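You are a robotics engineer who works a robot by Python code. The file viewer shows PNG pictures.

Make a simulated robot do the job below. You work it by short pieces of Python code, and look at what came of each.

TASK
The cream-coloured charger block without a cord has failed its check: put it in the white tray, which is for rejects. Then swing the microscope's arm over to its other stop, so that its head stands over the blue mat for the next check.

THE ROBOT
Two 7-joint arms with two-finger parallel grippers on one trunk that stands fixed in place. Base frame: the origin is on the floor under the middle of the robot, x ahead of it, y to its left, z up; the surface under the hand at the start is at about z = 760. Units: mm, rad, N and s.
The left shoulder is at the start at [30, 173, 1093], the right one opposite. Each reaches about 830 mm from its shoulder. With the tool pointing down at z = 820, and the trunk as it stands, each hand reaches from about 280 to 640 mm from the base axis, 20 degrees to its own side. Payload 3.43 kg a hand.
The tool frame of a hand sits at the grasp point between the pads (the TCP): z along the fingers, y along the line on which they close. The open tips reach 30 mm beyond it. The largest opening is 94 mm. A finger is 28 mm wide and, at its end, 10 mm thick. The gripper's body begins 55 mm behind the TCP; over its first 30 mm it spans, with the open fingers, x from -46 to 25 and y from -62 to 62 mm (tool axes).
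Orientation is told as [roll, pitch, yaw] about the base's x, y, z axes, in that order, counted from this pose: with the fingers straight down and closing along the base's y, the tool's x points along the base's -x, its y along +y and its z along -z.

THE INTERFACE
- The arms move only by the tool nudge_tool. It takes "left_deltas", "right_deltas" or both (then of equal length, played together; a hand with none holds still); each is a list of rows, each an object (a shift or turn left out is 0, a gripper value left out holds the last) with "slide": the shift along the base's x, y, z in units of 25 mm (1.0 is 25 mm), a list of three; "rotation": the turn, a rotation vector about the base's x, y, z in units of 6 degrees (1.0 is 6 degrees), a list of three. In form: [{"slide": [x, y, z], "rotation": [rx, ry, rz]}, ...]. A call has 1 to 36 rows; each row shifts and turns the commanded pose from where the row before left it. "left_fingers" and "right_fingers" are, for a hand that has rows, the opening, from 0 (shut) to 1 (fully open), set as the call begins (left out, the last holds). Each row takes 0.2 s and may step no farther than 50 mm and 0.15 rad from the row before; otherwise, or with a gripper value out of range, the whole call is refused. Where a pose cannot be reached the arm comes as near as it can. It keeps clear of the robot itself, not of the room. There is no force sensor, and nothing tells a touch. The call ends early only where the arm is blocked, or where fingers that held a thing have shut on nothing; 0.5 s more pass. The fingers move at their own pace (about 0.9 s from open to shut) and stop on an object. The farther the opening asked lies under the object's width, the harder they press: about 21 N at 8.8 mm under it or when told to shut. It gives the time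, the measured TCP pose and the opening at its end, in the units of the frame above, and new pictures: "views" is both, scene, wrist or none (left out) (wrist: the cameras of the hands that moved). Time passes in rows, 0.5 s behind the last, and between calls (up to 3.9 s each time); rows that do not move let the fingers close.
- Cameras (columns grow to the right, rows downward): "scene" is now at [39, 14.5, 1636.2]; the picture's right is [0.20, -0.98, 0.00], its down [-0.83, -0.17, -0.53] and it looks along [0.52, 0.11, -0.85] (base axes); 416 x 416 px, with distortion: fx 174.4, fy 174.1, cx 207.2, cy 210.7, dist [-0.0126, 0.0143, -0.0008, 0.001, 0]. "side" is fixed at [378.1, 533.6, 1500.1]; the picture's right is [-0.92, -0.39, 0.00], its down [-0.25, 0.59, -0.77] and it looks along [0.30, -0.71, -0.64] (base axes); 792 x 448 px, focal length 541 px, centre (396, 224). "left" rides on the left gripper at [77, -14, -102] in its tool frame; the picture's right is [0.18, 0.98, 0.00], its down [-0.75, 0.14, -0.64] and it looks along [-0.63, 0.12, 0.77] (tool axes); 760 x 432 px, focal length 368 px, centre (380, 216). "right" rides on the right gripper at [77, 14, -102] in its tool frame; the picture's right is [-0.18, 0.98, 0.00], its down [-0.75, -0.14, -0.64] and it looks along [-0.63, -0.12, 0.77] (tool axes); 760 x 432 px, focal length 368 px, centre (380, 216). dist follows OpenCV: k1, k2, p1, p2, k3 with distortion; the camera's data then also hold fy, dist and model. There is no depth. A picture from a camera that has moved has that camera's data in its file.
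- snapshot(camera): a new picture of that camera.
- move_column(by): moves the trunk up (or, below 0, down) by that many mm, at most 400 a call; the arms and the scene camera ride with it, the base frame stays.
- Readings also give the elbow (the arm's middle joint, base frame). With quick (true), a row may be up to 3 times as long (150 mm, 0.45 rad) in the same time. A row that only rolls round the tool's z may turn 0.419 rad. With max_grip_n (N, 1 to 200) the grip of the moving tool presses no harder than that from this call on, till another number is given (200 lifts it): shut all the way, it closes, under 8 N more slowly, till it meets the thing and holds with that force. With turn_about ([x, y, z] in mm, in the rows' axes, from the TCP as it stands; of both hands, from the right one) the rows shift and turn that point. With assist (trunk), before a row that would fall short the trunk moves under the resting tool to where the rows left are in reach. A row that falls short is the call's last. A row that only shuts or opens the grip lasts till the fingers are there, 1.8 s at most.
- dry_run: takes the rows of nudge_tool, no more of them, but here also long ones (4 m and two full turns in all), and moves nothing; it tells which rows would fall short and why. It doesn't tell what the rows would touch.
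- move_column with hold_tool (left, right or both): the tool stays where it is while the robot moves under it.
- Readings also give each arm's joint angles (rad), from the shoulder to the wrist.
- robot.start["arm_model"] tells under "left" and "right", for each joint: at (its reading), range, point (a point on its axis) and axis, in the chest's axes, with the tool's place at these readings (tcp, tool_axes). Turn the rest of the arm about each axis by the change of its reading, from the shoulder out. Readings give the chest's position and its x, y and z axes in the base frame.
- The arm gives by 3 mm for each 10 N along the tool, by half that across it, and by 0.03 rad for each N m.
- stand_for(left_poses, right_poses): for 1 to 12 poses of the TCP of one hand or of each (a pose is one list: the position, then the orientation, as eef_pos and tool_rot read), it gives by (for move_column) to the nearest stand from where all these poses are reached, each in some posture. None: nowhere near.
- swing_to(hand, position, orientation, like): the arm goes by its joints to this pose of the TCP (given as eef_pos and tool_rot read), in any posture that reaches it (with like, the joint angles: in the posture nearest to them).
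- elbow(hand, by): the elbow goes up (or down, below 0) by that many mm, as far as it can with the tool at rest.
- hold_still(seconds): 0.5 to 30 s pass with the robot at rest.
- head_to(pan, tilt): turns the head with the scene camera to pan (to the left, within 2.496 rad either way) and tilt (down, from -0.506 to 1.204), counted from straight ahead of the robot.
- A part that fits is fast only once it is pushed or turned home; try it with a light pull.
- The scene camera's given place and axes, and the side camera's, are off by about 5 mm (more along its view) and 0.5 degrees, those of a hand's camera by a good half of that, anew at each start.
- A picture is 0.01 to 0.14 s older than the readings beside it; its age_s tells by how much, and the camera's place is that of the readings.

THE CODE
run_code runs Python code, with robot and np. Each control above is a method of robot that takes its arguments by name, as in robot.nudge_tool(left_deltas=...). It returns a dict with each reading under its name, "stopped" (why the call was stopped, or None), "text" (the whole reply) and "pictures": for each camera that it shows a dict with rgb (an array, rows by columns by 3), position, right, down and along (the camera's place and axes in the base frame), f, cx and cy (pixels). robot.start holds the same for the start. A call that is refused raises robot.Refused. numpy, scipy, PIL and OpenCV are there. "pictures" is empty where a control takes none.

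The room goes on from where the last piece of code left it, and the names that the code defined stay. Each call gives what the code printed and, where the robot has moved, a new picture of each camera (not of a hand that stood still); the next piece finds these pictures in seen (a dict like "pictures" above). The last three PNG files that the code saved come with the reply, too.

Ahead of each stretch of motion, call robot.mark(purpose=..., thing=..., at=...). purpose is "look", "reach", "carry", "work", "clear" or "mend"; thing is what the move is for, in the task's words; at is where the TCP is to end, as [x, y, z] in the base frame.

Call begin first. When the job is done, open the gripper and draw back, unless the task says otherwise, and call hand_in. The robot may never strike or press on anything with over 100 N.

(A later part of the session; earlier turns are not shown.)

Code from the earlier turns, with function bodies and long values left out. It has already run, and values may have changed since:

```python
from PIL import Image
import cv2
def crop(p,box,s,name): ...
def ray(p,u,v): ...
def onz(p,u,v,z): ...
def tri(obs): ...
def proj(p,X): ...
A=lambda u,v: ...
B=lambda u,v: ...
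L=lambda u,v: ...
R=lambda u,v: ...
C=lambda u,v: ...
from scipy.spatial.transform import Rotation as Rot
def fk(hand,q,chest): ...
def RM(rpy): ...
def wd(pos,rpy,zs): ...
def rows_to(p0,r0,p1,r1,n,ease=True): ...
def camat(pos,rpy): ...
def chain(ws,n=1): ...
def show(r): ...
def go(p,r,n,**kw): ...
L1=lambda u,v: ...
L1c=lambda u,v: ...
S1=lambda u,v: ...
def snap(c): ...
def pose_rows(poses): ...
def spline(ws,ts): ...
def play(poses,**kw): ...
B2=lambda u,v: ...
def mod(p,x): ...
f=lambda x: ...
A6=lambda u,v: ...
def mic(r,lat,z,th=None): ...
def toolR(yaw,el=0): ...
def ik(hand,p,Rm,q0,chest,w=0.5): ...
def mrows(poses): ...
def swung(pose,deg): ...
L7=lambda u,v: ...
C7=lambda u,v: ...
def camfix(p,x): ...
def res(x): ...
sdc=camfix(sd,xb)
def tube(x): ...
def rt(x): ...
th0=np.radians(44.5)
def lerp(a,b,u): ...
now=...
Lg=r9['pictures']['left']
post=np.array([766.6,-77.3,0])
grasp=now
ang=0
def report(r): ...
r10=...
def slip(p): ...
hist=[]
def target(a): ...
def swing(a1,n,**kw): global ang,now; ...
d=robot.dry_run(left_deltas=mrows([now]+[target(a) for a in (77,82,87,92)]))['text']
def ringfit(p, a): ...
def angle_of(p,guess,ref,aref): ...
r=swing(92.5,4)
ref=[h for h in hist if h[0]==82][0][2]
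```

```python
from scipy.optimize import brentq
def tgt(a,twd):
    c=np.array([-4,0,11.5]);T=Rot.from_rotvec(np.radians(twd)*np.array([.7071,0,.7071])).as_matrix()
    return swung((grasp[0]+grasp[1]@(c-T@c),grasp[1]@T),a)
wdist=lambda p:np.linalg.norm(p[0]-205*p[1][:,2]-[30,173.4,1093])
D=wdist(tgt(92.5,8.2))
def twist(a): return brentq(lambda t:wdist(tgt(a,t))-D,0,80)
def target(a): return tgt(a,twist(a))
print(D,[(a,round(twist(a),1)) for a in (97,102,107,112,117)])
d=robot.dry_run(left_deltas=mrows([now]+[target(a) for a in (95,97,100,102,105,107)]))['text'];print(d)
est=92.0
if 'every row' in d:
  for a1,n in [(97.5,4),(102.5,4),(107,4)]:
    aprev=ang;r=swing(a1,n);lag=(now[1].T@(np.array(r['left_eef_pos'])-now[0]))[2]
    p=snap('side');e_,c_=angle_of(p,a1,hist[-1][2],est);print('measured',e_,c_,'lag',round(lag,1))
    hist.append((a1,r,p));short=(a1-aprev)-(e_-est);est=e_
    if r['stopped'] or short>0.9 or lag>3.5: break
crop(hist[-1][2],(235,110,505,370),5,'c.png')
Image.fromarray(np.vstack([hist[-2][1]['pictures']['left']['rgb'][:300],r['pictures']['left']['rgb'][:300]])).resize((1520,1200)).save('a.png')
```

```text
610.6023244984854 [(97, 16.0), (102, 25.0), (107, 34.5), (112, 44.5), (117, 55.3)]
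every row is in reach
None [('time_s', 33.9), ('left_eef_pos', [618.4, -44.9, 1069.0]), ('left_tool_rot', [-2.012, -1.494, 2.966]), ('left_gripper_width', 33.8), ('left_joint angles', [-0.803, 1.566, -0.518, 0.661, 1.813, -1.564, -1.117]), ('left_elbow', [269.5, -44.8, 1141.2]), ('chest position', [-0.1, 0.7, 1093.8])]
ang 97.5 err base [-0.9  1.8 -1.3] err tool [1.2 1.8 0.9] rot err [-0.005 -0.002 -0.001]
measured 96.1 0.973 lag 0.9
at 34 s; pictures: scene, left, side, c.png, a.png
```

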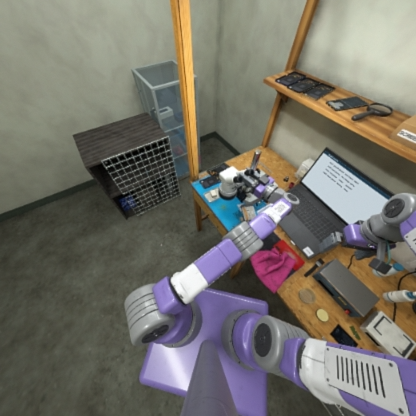

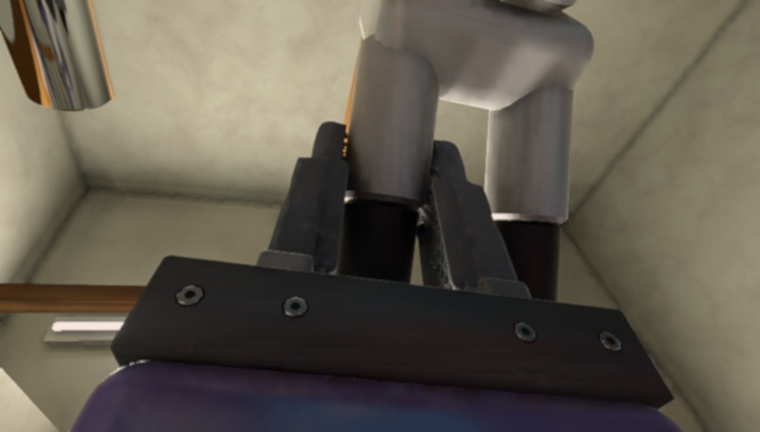

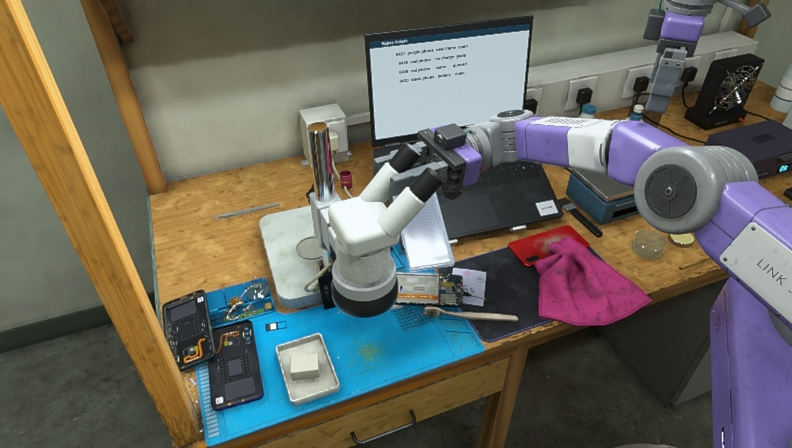

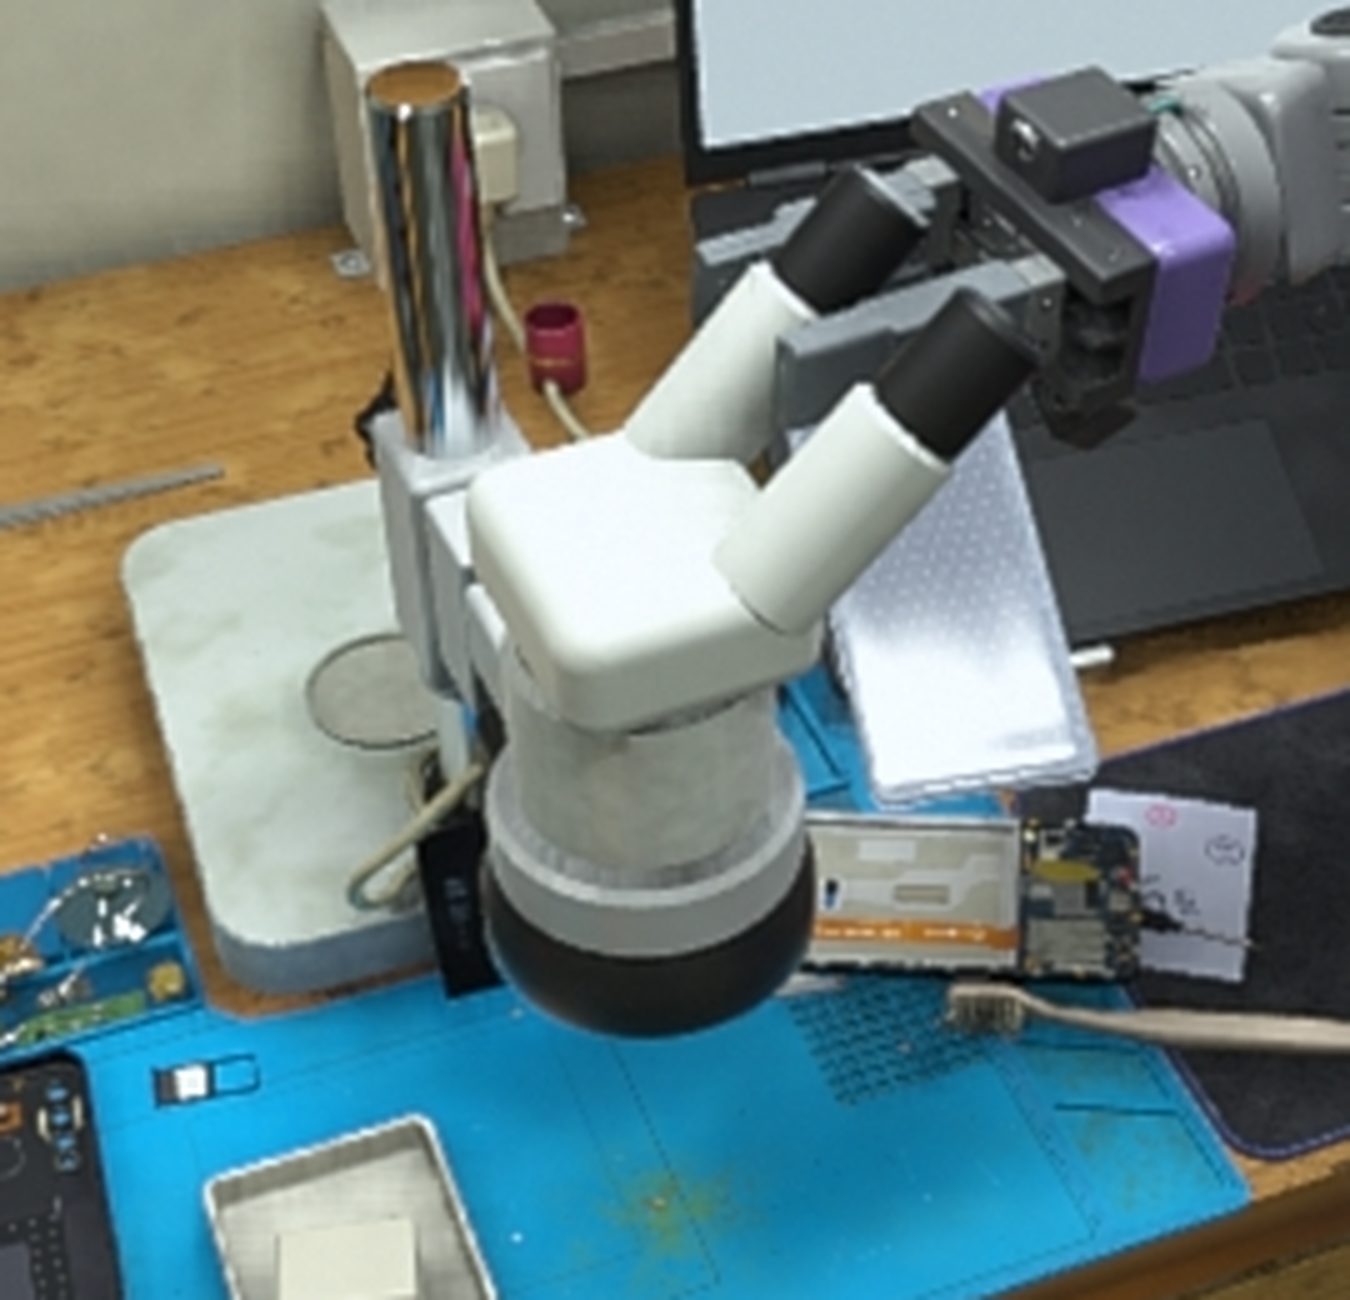

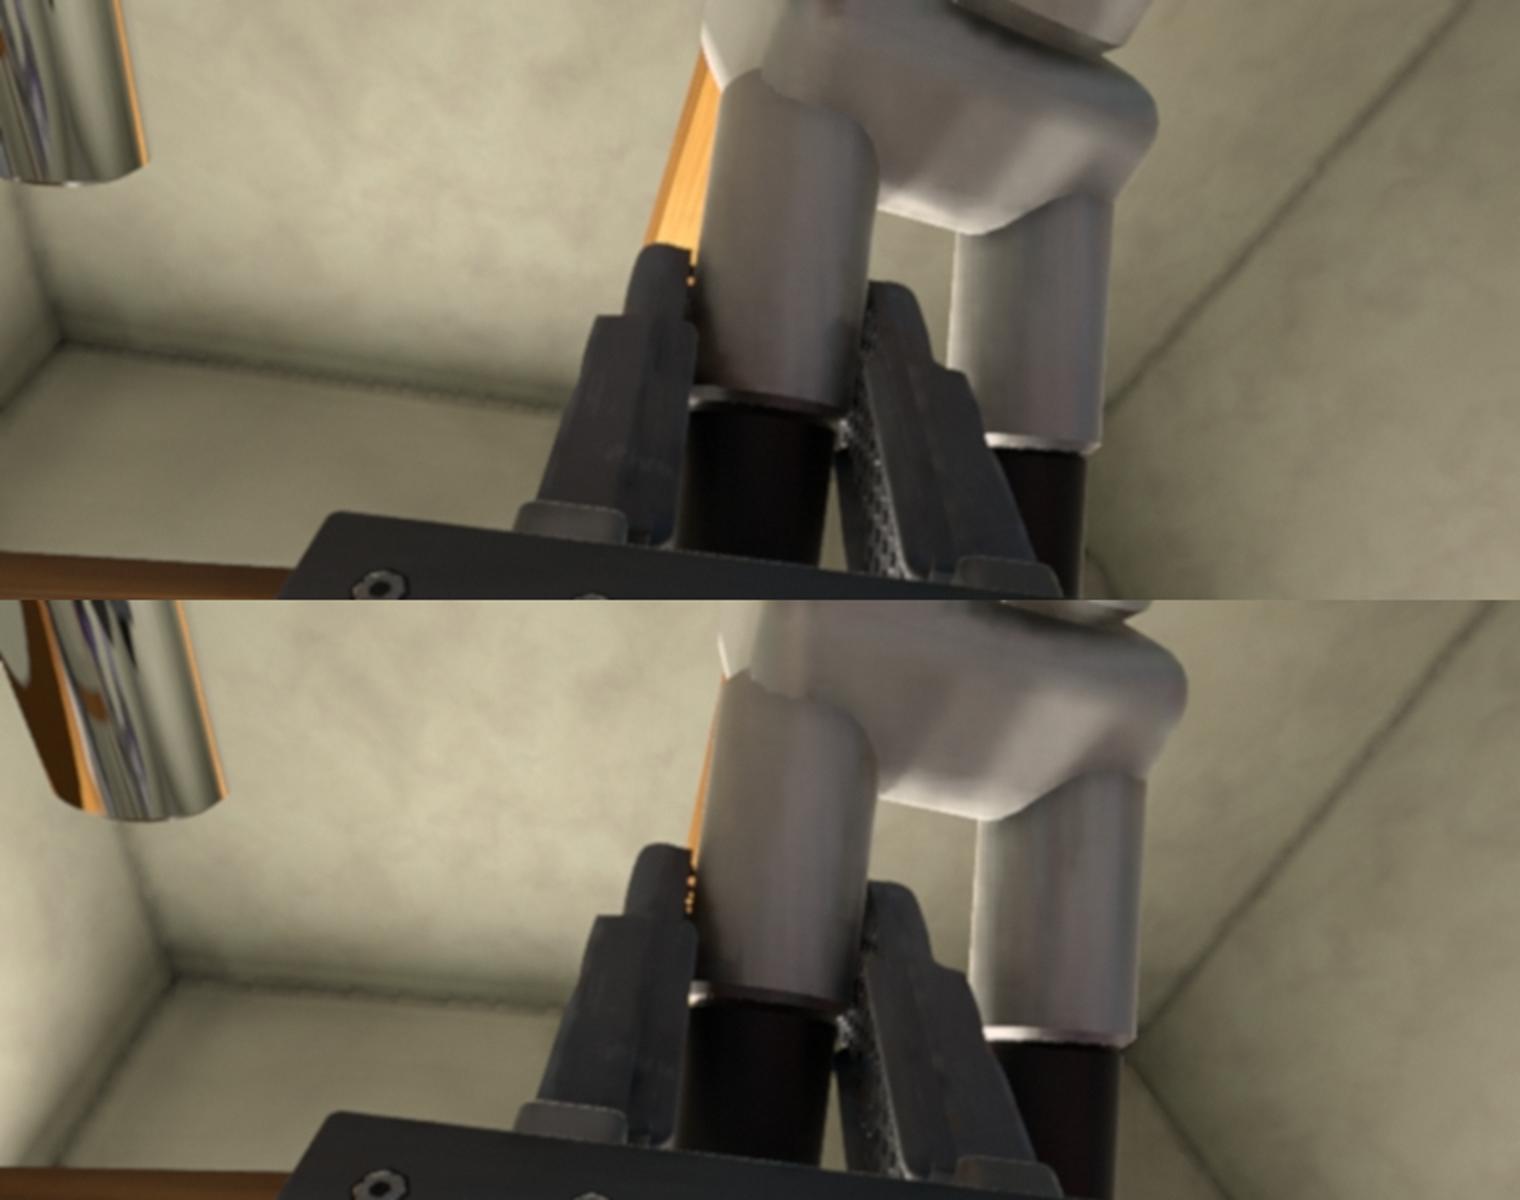

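```python
def step(a1,n):
    global est
    r=swing(a1,n);p=snap('side');e_,c_=angle_of(p,a1-1,hist[-1][2],est);print('measured',e_,c_)
    hist.append((a1,r,p));est=e_
    crop(p,(235,110,505,370),5,'c.png')
    Image.fromarray(np.vstack([hist[-2][1]['pictures']['left']['rgb'][:300],r['pictures']['left']['rgb'][:300]])).resize((1520,1200)).save('a.png')
step(101,3)
```

```text
None [('time_s', 35.3), ('left_eef_pos', [615.6, -52.4, 1069.1]), ('left_tool_rot', [3.068, -1.532, -2.124]), ('left_gripper_width', 34.8), ('left_joint angles', [-0.813, 1.567, -0.511, 0.667, 1.803, -1.567, -1.185]), ('left_elbow', [265.6, -45.6, 1141.2]), ('chest position', [-1.8, 0.6, 1093.9])]
ang 101 err base [-1.1  2.6 -1.1] err tool [1.2 2.4 1.4] rot err [-0.007 -0.011  0.005]
measured 98.1 0.975
at 35 s; pictures: scene, left, side, c.png, a.png
```

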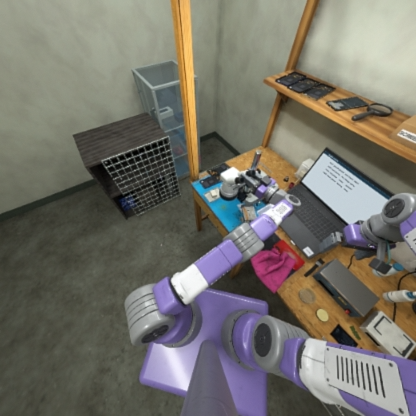

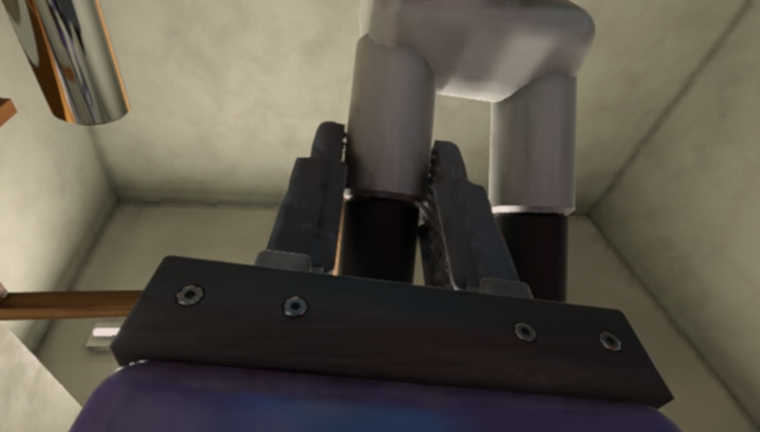

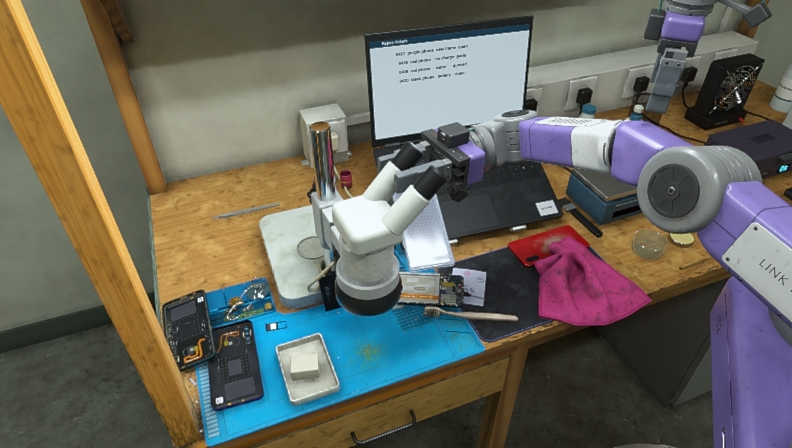

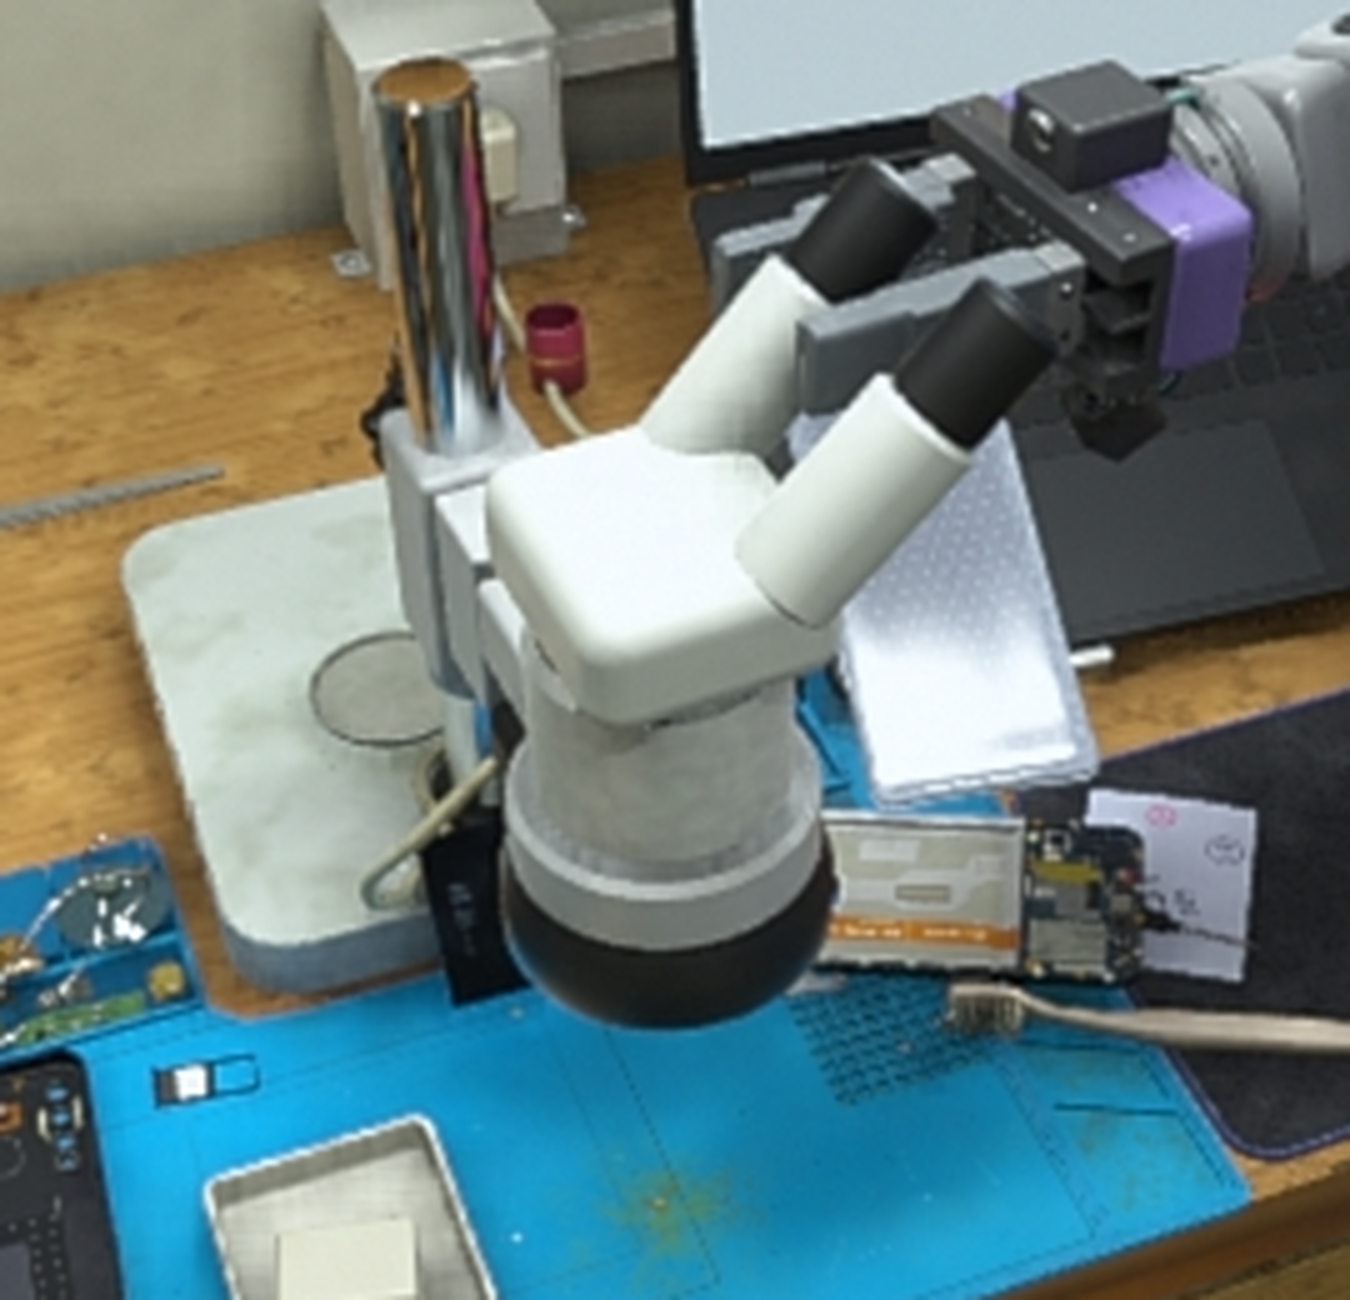

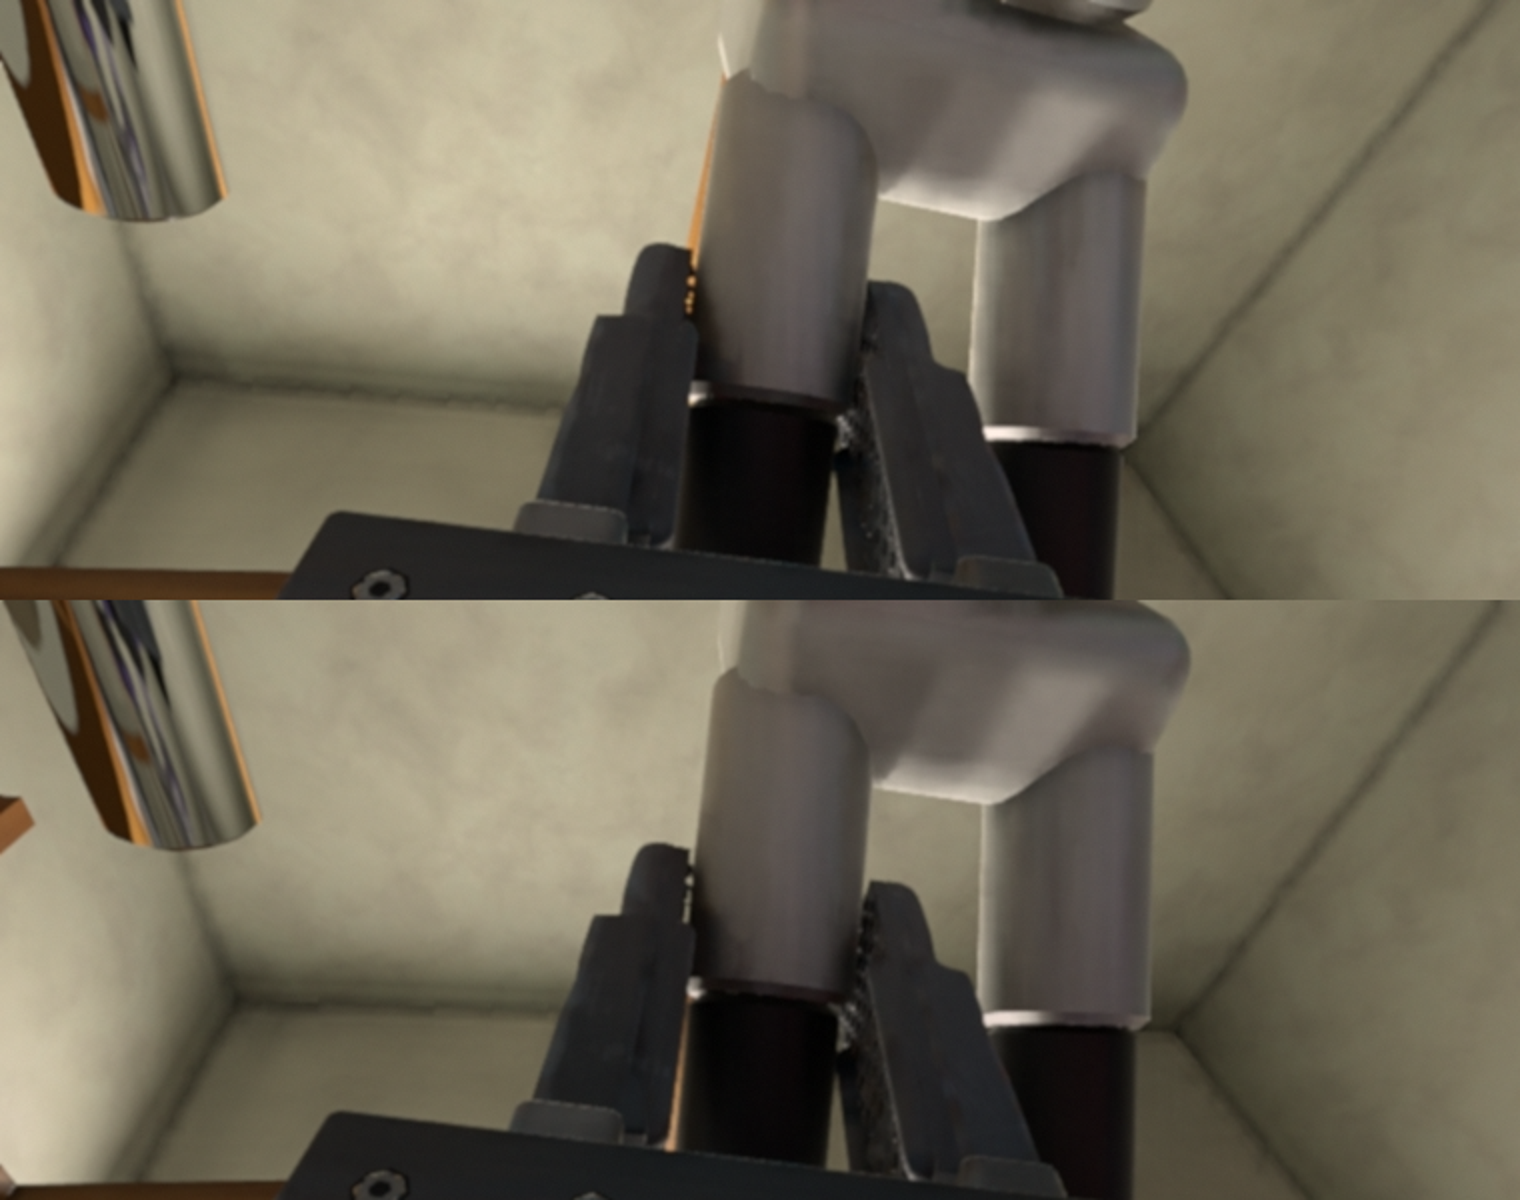

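```python
z_=now[1][:,2];w_=now[0]-205*z_;ts=np.array([30,173.4,w_[2]])-w_;ts/=np.linalg.norm(ts)
way=[now]*4
for b,sd_,dn in [(8,0,0),(22,0,1),(40,0,4),(60,2,9),(80,10,14),(97,18,18),(106,23,20)]:
    way.append((now[0]-b*z_+sd_*ts-[0,0,dn],now[1]))
print([round(wdist(w)) for w in way],way[-1][0],way[-1][0]-205*z_)
d=robot.dry_run(left_deltas=mrows(way))['text'];print(d)
before=hist[-1][2]
if 'every row' in d:
    robot.mark(purpose='clear',thing="microscope's arm",at=way[-1][0].round().tolist())
    r=robot.nudge_tool(left_deltas=mrows(way),left_fingers=0.52);show(r);now=way[-1]
    p=snap('side');print(angle_of(p,est,before,est));crop(p,(235,110,505,370),5,'c.png')
```

```text
[611, 611, 611, 611, 611, 613, 615, 616, 613, 609, 606] [ 536.56765147 -125.66783842 1046.26489483] [ 415.56440635 -290.96707393 1038.55922093]
every row is in reach
None [('time_s', 38.2), ('left_eef_pos', [536.4, -125.6, 1046.0]), ('left_tool_rot', [2.792, -1.53, -1.851]), ('left_gripper_width', 48.5), ('left_joint angles', [-0.984, 1.625, -0.469, 0.696, 1.89, -1.719, -1.15]), ('left_elbow', [223.5, -86.3, 1132.9]), ('chest position', [-0.4, 0.6, 1091.7])]
(np.float64(98.0), np.float64(0.997))
at 38 s; pictures: scene, left, side, c.png
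```

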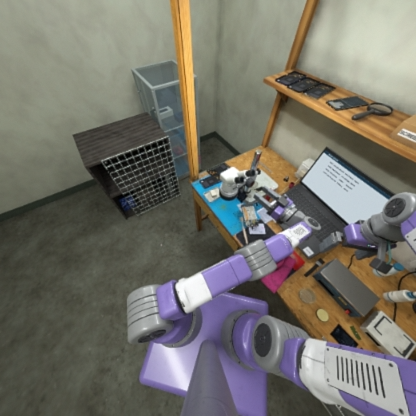

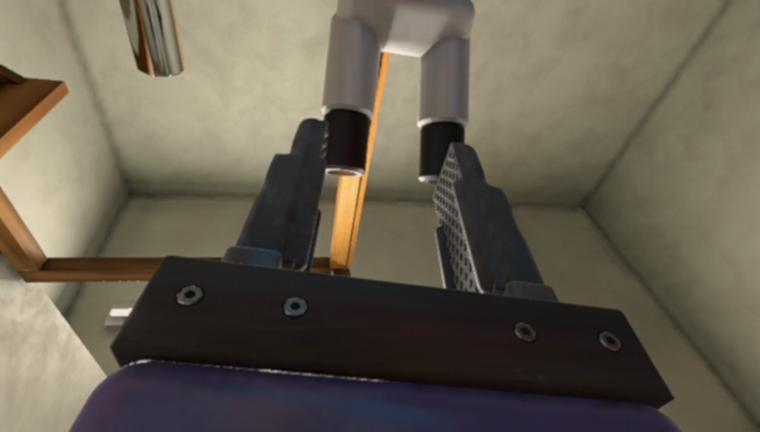

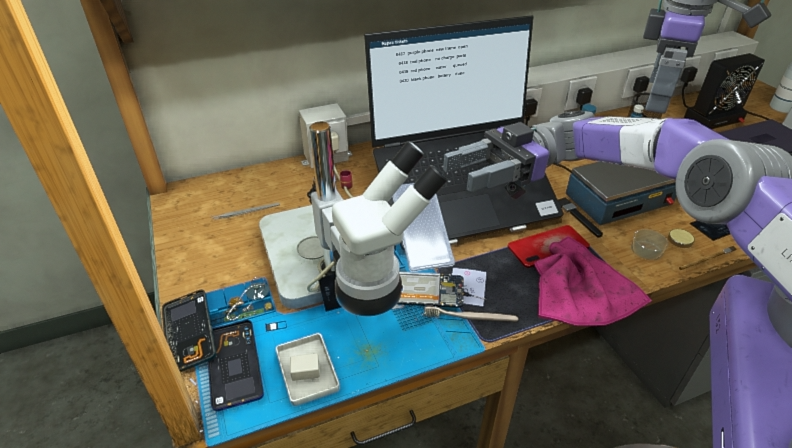

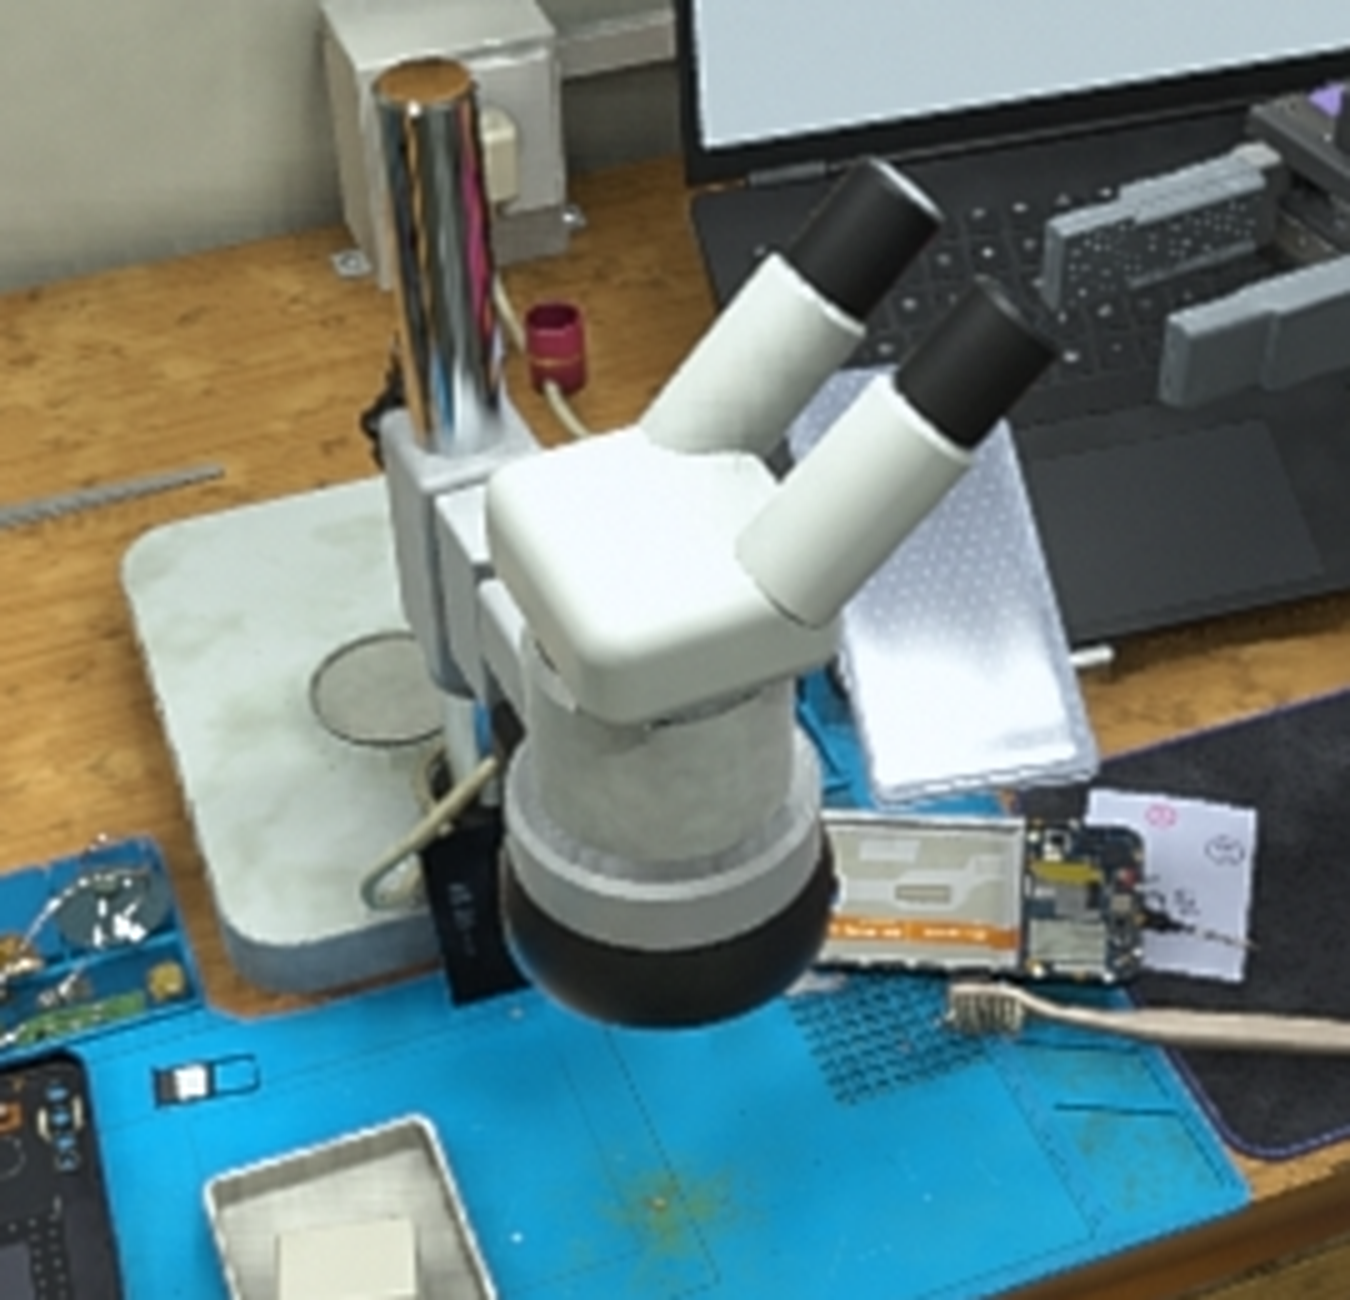

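```python
from scipy.ndimage import map_coordinates
def gray(p): return cv2.GaussianBlur(p['rgb'].astype(np.float32).mean(2),(0,0),0.8)
fin=np.mean([gray(snap('side')) for _ in range(3)],0)
def shift(g0,g1,u,v,hu,hv):
    U,V=np.meshgrid(np.arange(-hu,hu+.1,.5)+u,np.arange(-hv,hv+.1,.5)+v);a=map_coordinates(g0,[V,U],order=1).ravel();best=(-2,)
    for du in np.arange(-2,6,.1):
        for dv in np.arange(-3,2,.1):
            c=np.corrcoef(a,map_coordinates(g1,[V+dv,U+du],order=1).ravel())[0,1]
            if c>best[0]: best=(c,du,dv)
    return best
F=dict(posttop=(413,95,1091,7,6),disc=(350,690,792,10,13),backL=(145,555,792,7,7),frontL=(240,935,792,6,5),housing=(600,715,1015,12,5),tubeL=(900,415,1075,5,5))
g0=gray(hist[-2][2]);mv={}
for k,(u,v,z,hu,hv) in F.items():
    u=235+u/5;v=110+v/5;c,du,dv=shift(g0,fin,u,v,hu,hv);a=onz(sdc,u,v,z);b=onz(sdc,u+du,v+dv,z);mv[k]=(a[:2],(b-a)[:2]);print(k,round(c,3),a.round(),(b-a).round(1))
def rigid(keys):
    A_=[];b_=[]
    for k in keys:
        a,d=mv[k];a=a-post[:2];A_+=[[1,0,-a[1]],[0,1,a[0]]];b_+=list(d)
    x=np.linalg.lstsq(np.array(A_),np.array(b_),rcond=None)[0];return x[:2].round(1),round(np.degrees(x[2]),2)
print('stand',rigid(['posttop','disc','backL','frontL']),'head',rigid(['posttop','housing','tubeL']))
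print('head centre',mic(168,0,763,th0+np.radians(97.5)),proj(sdc,mic(168,0,763,th0+np.radians(97.5))))
crop(snap('scene'),(180,130,310,250),8,'b.png')
crop(snap('right'),(440,60,760,290),4,'a.png')
```

```text
posttop 0.981 [ 763.  -71. 1091.] [-1.9 -2.1  0. ]
disc 0.99 [ 845. -109.  792.] [-0.9 -1.   0. ]
backL 0.999 [ 964. -147.  792.] [-0.4  0.9  0. ]
frontL 0.997 [815.  16. 792.] [-2.8 -1.7  0. ]
housing 0.969 [ 632.   77. 1015.] [-4.  -4.6  0. ]
tubeL 1.0 [ 579.    0. 1075.] [-3.2 -6.2  0. ]
stand (array([-1.5, -2.2]), np.float64(0.87)) head (array([-1.5, -2.2]), np.float64(1.08))
head centre [634.21419339  26.13112785 763.        ] [374.70920101 344.37150824]
at 38 s; pictures: b.png, a.png
```

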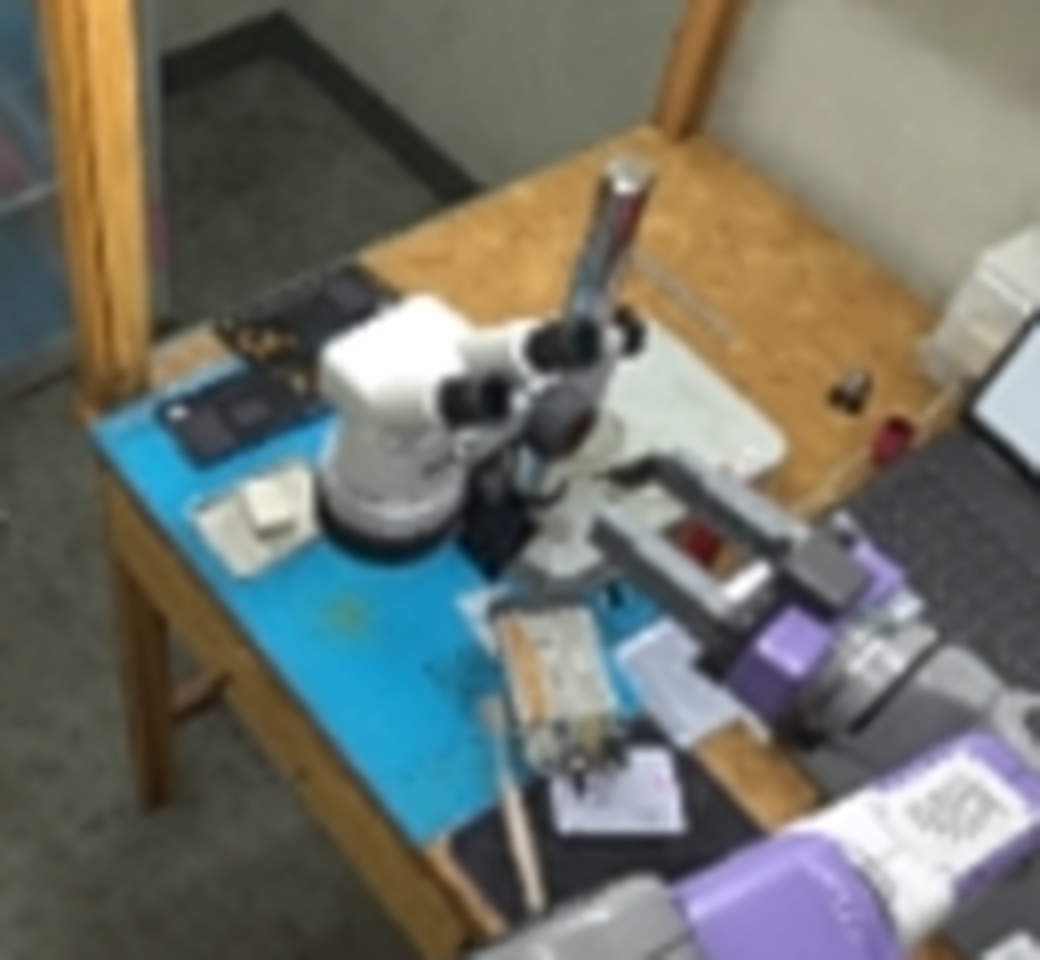

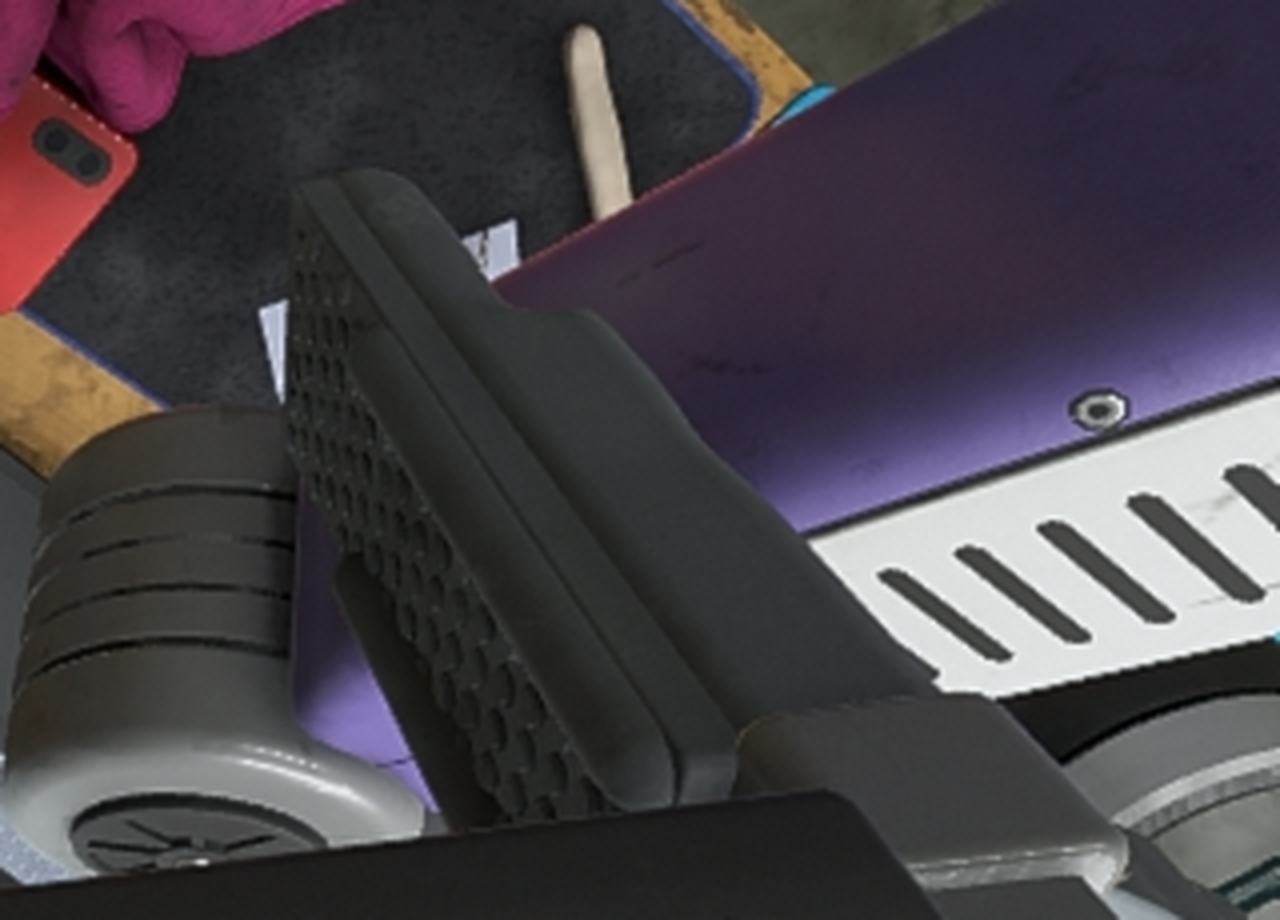

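Request:
hand_in()

```text
Handed in.
```

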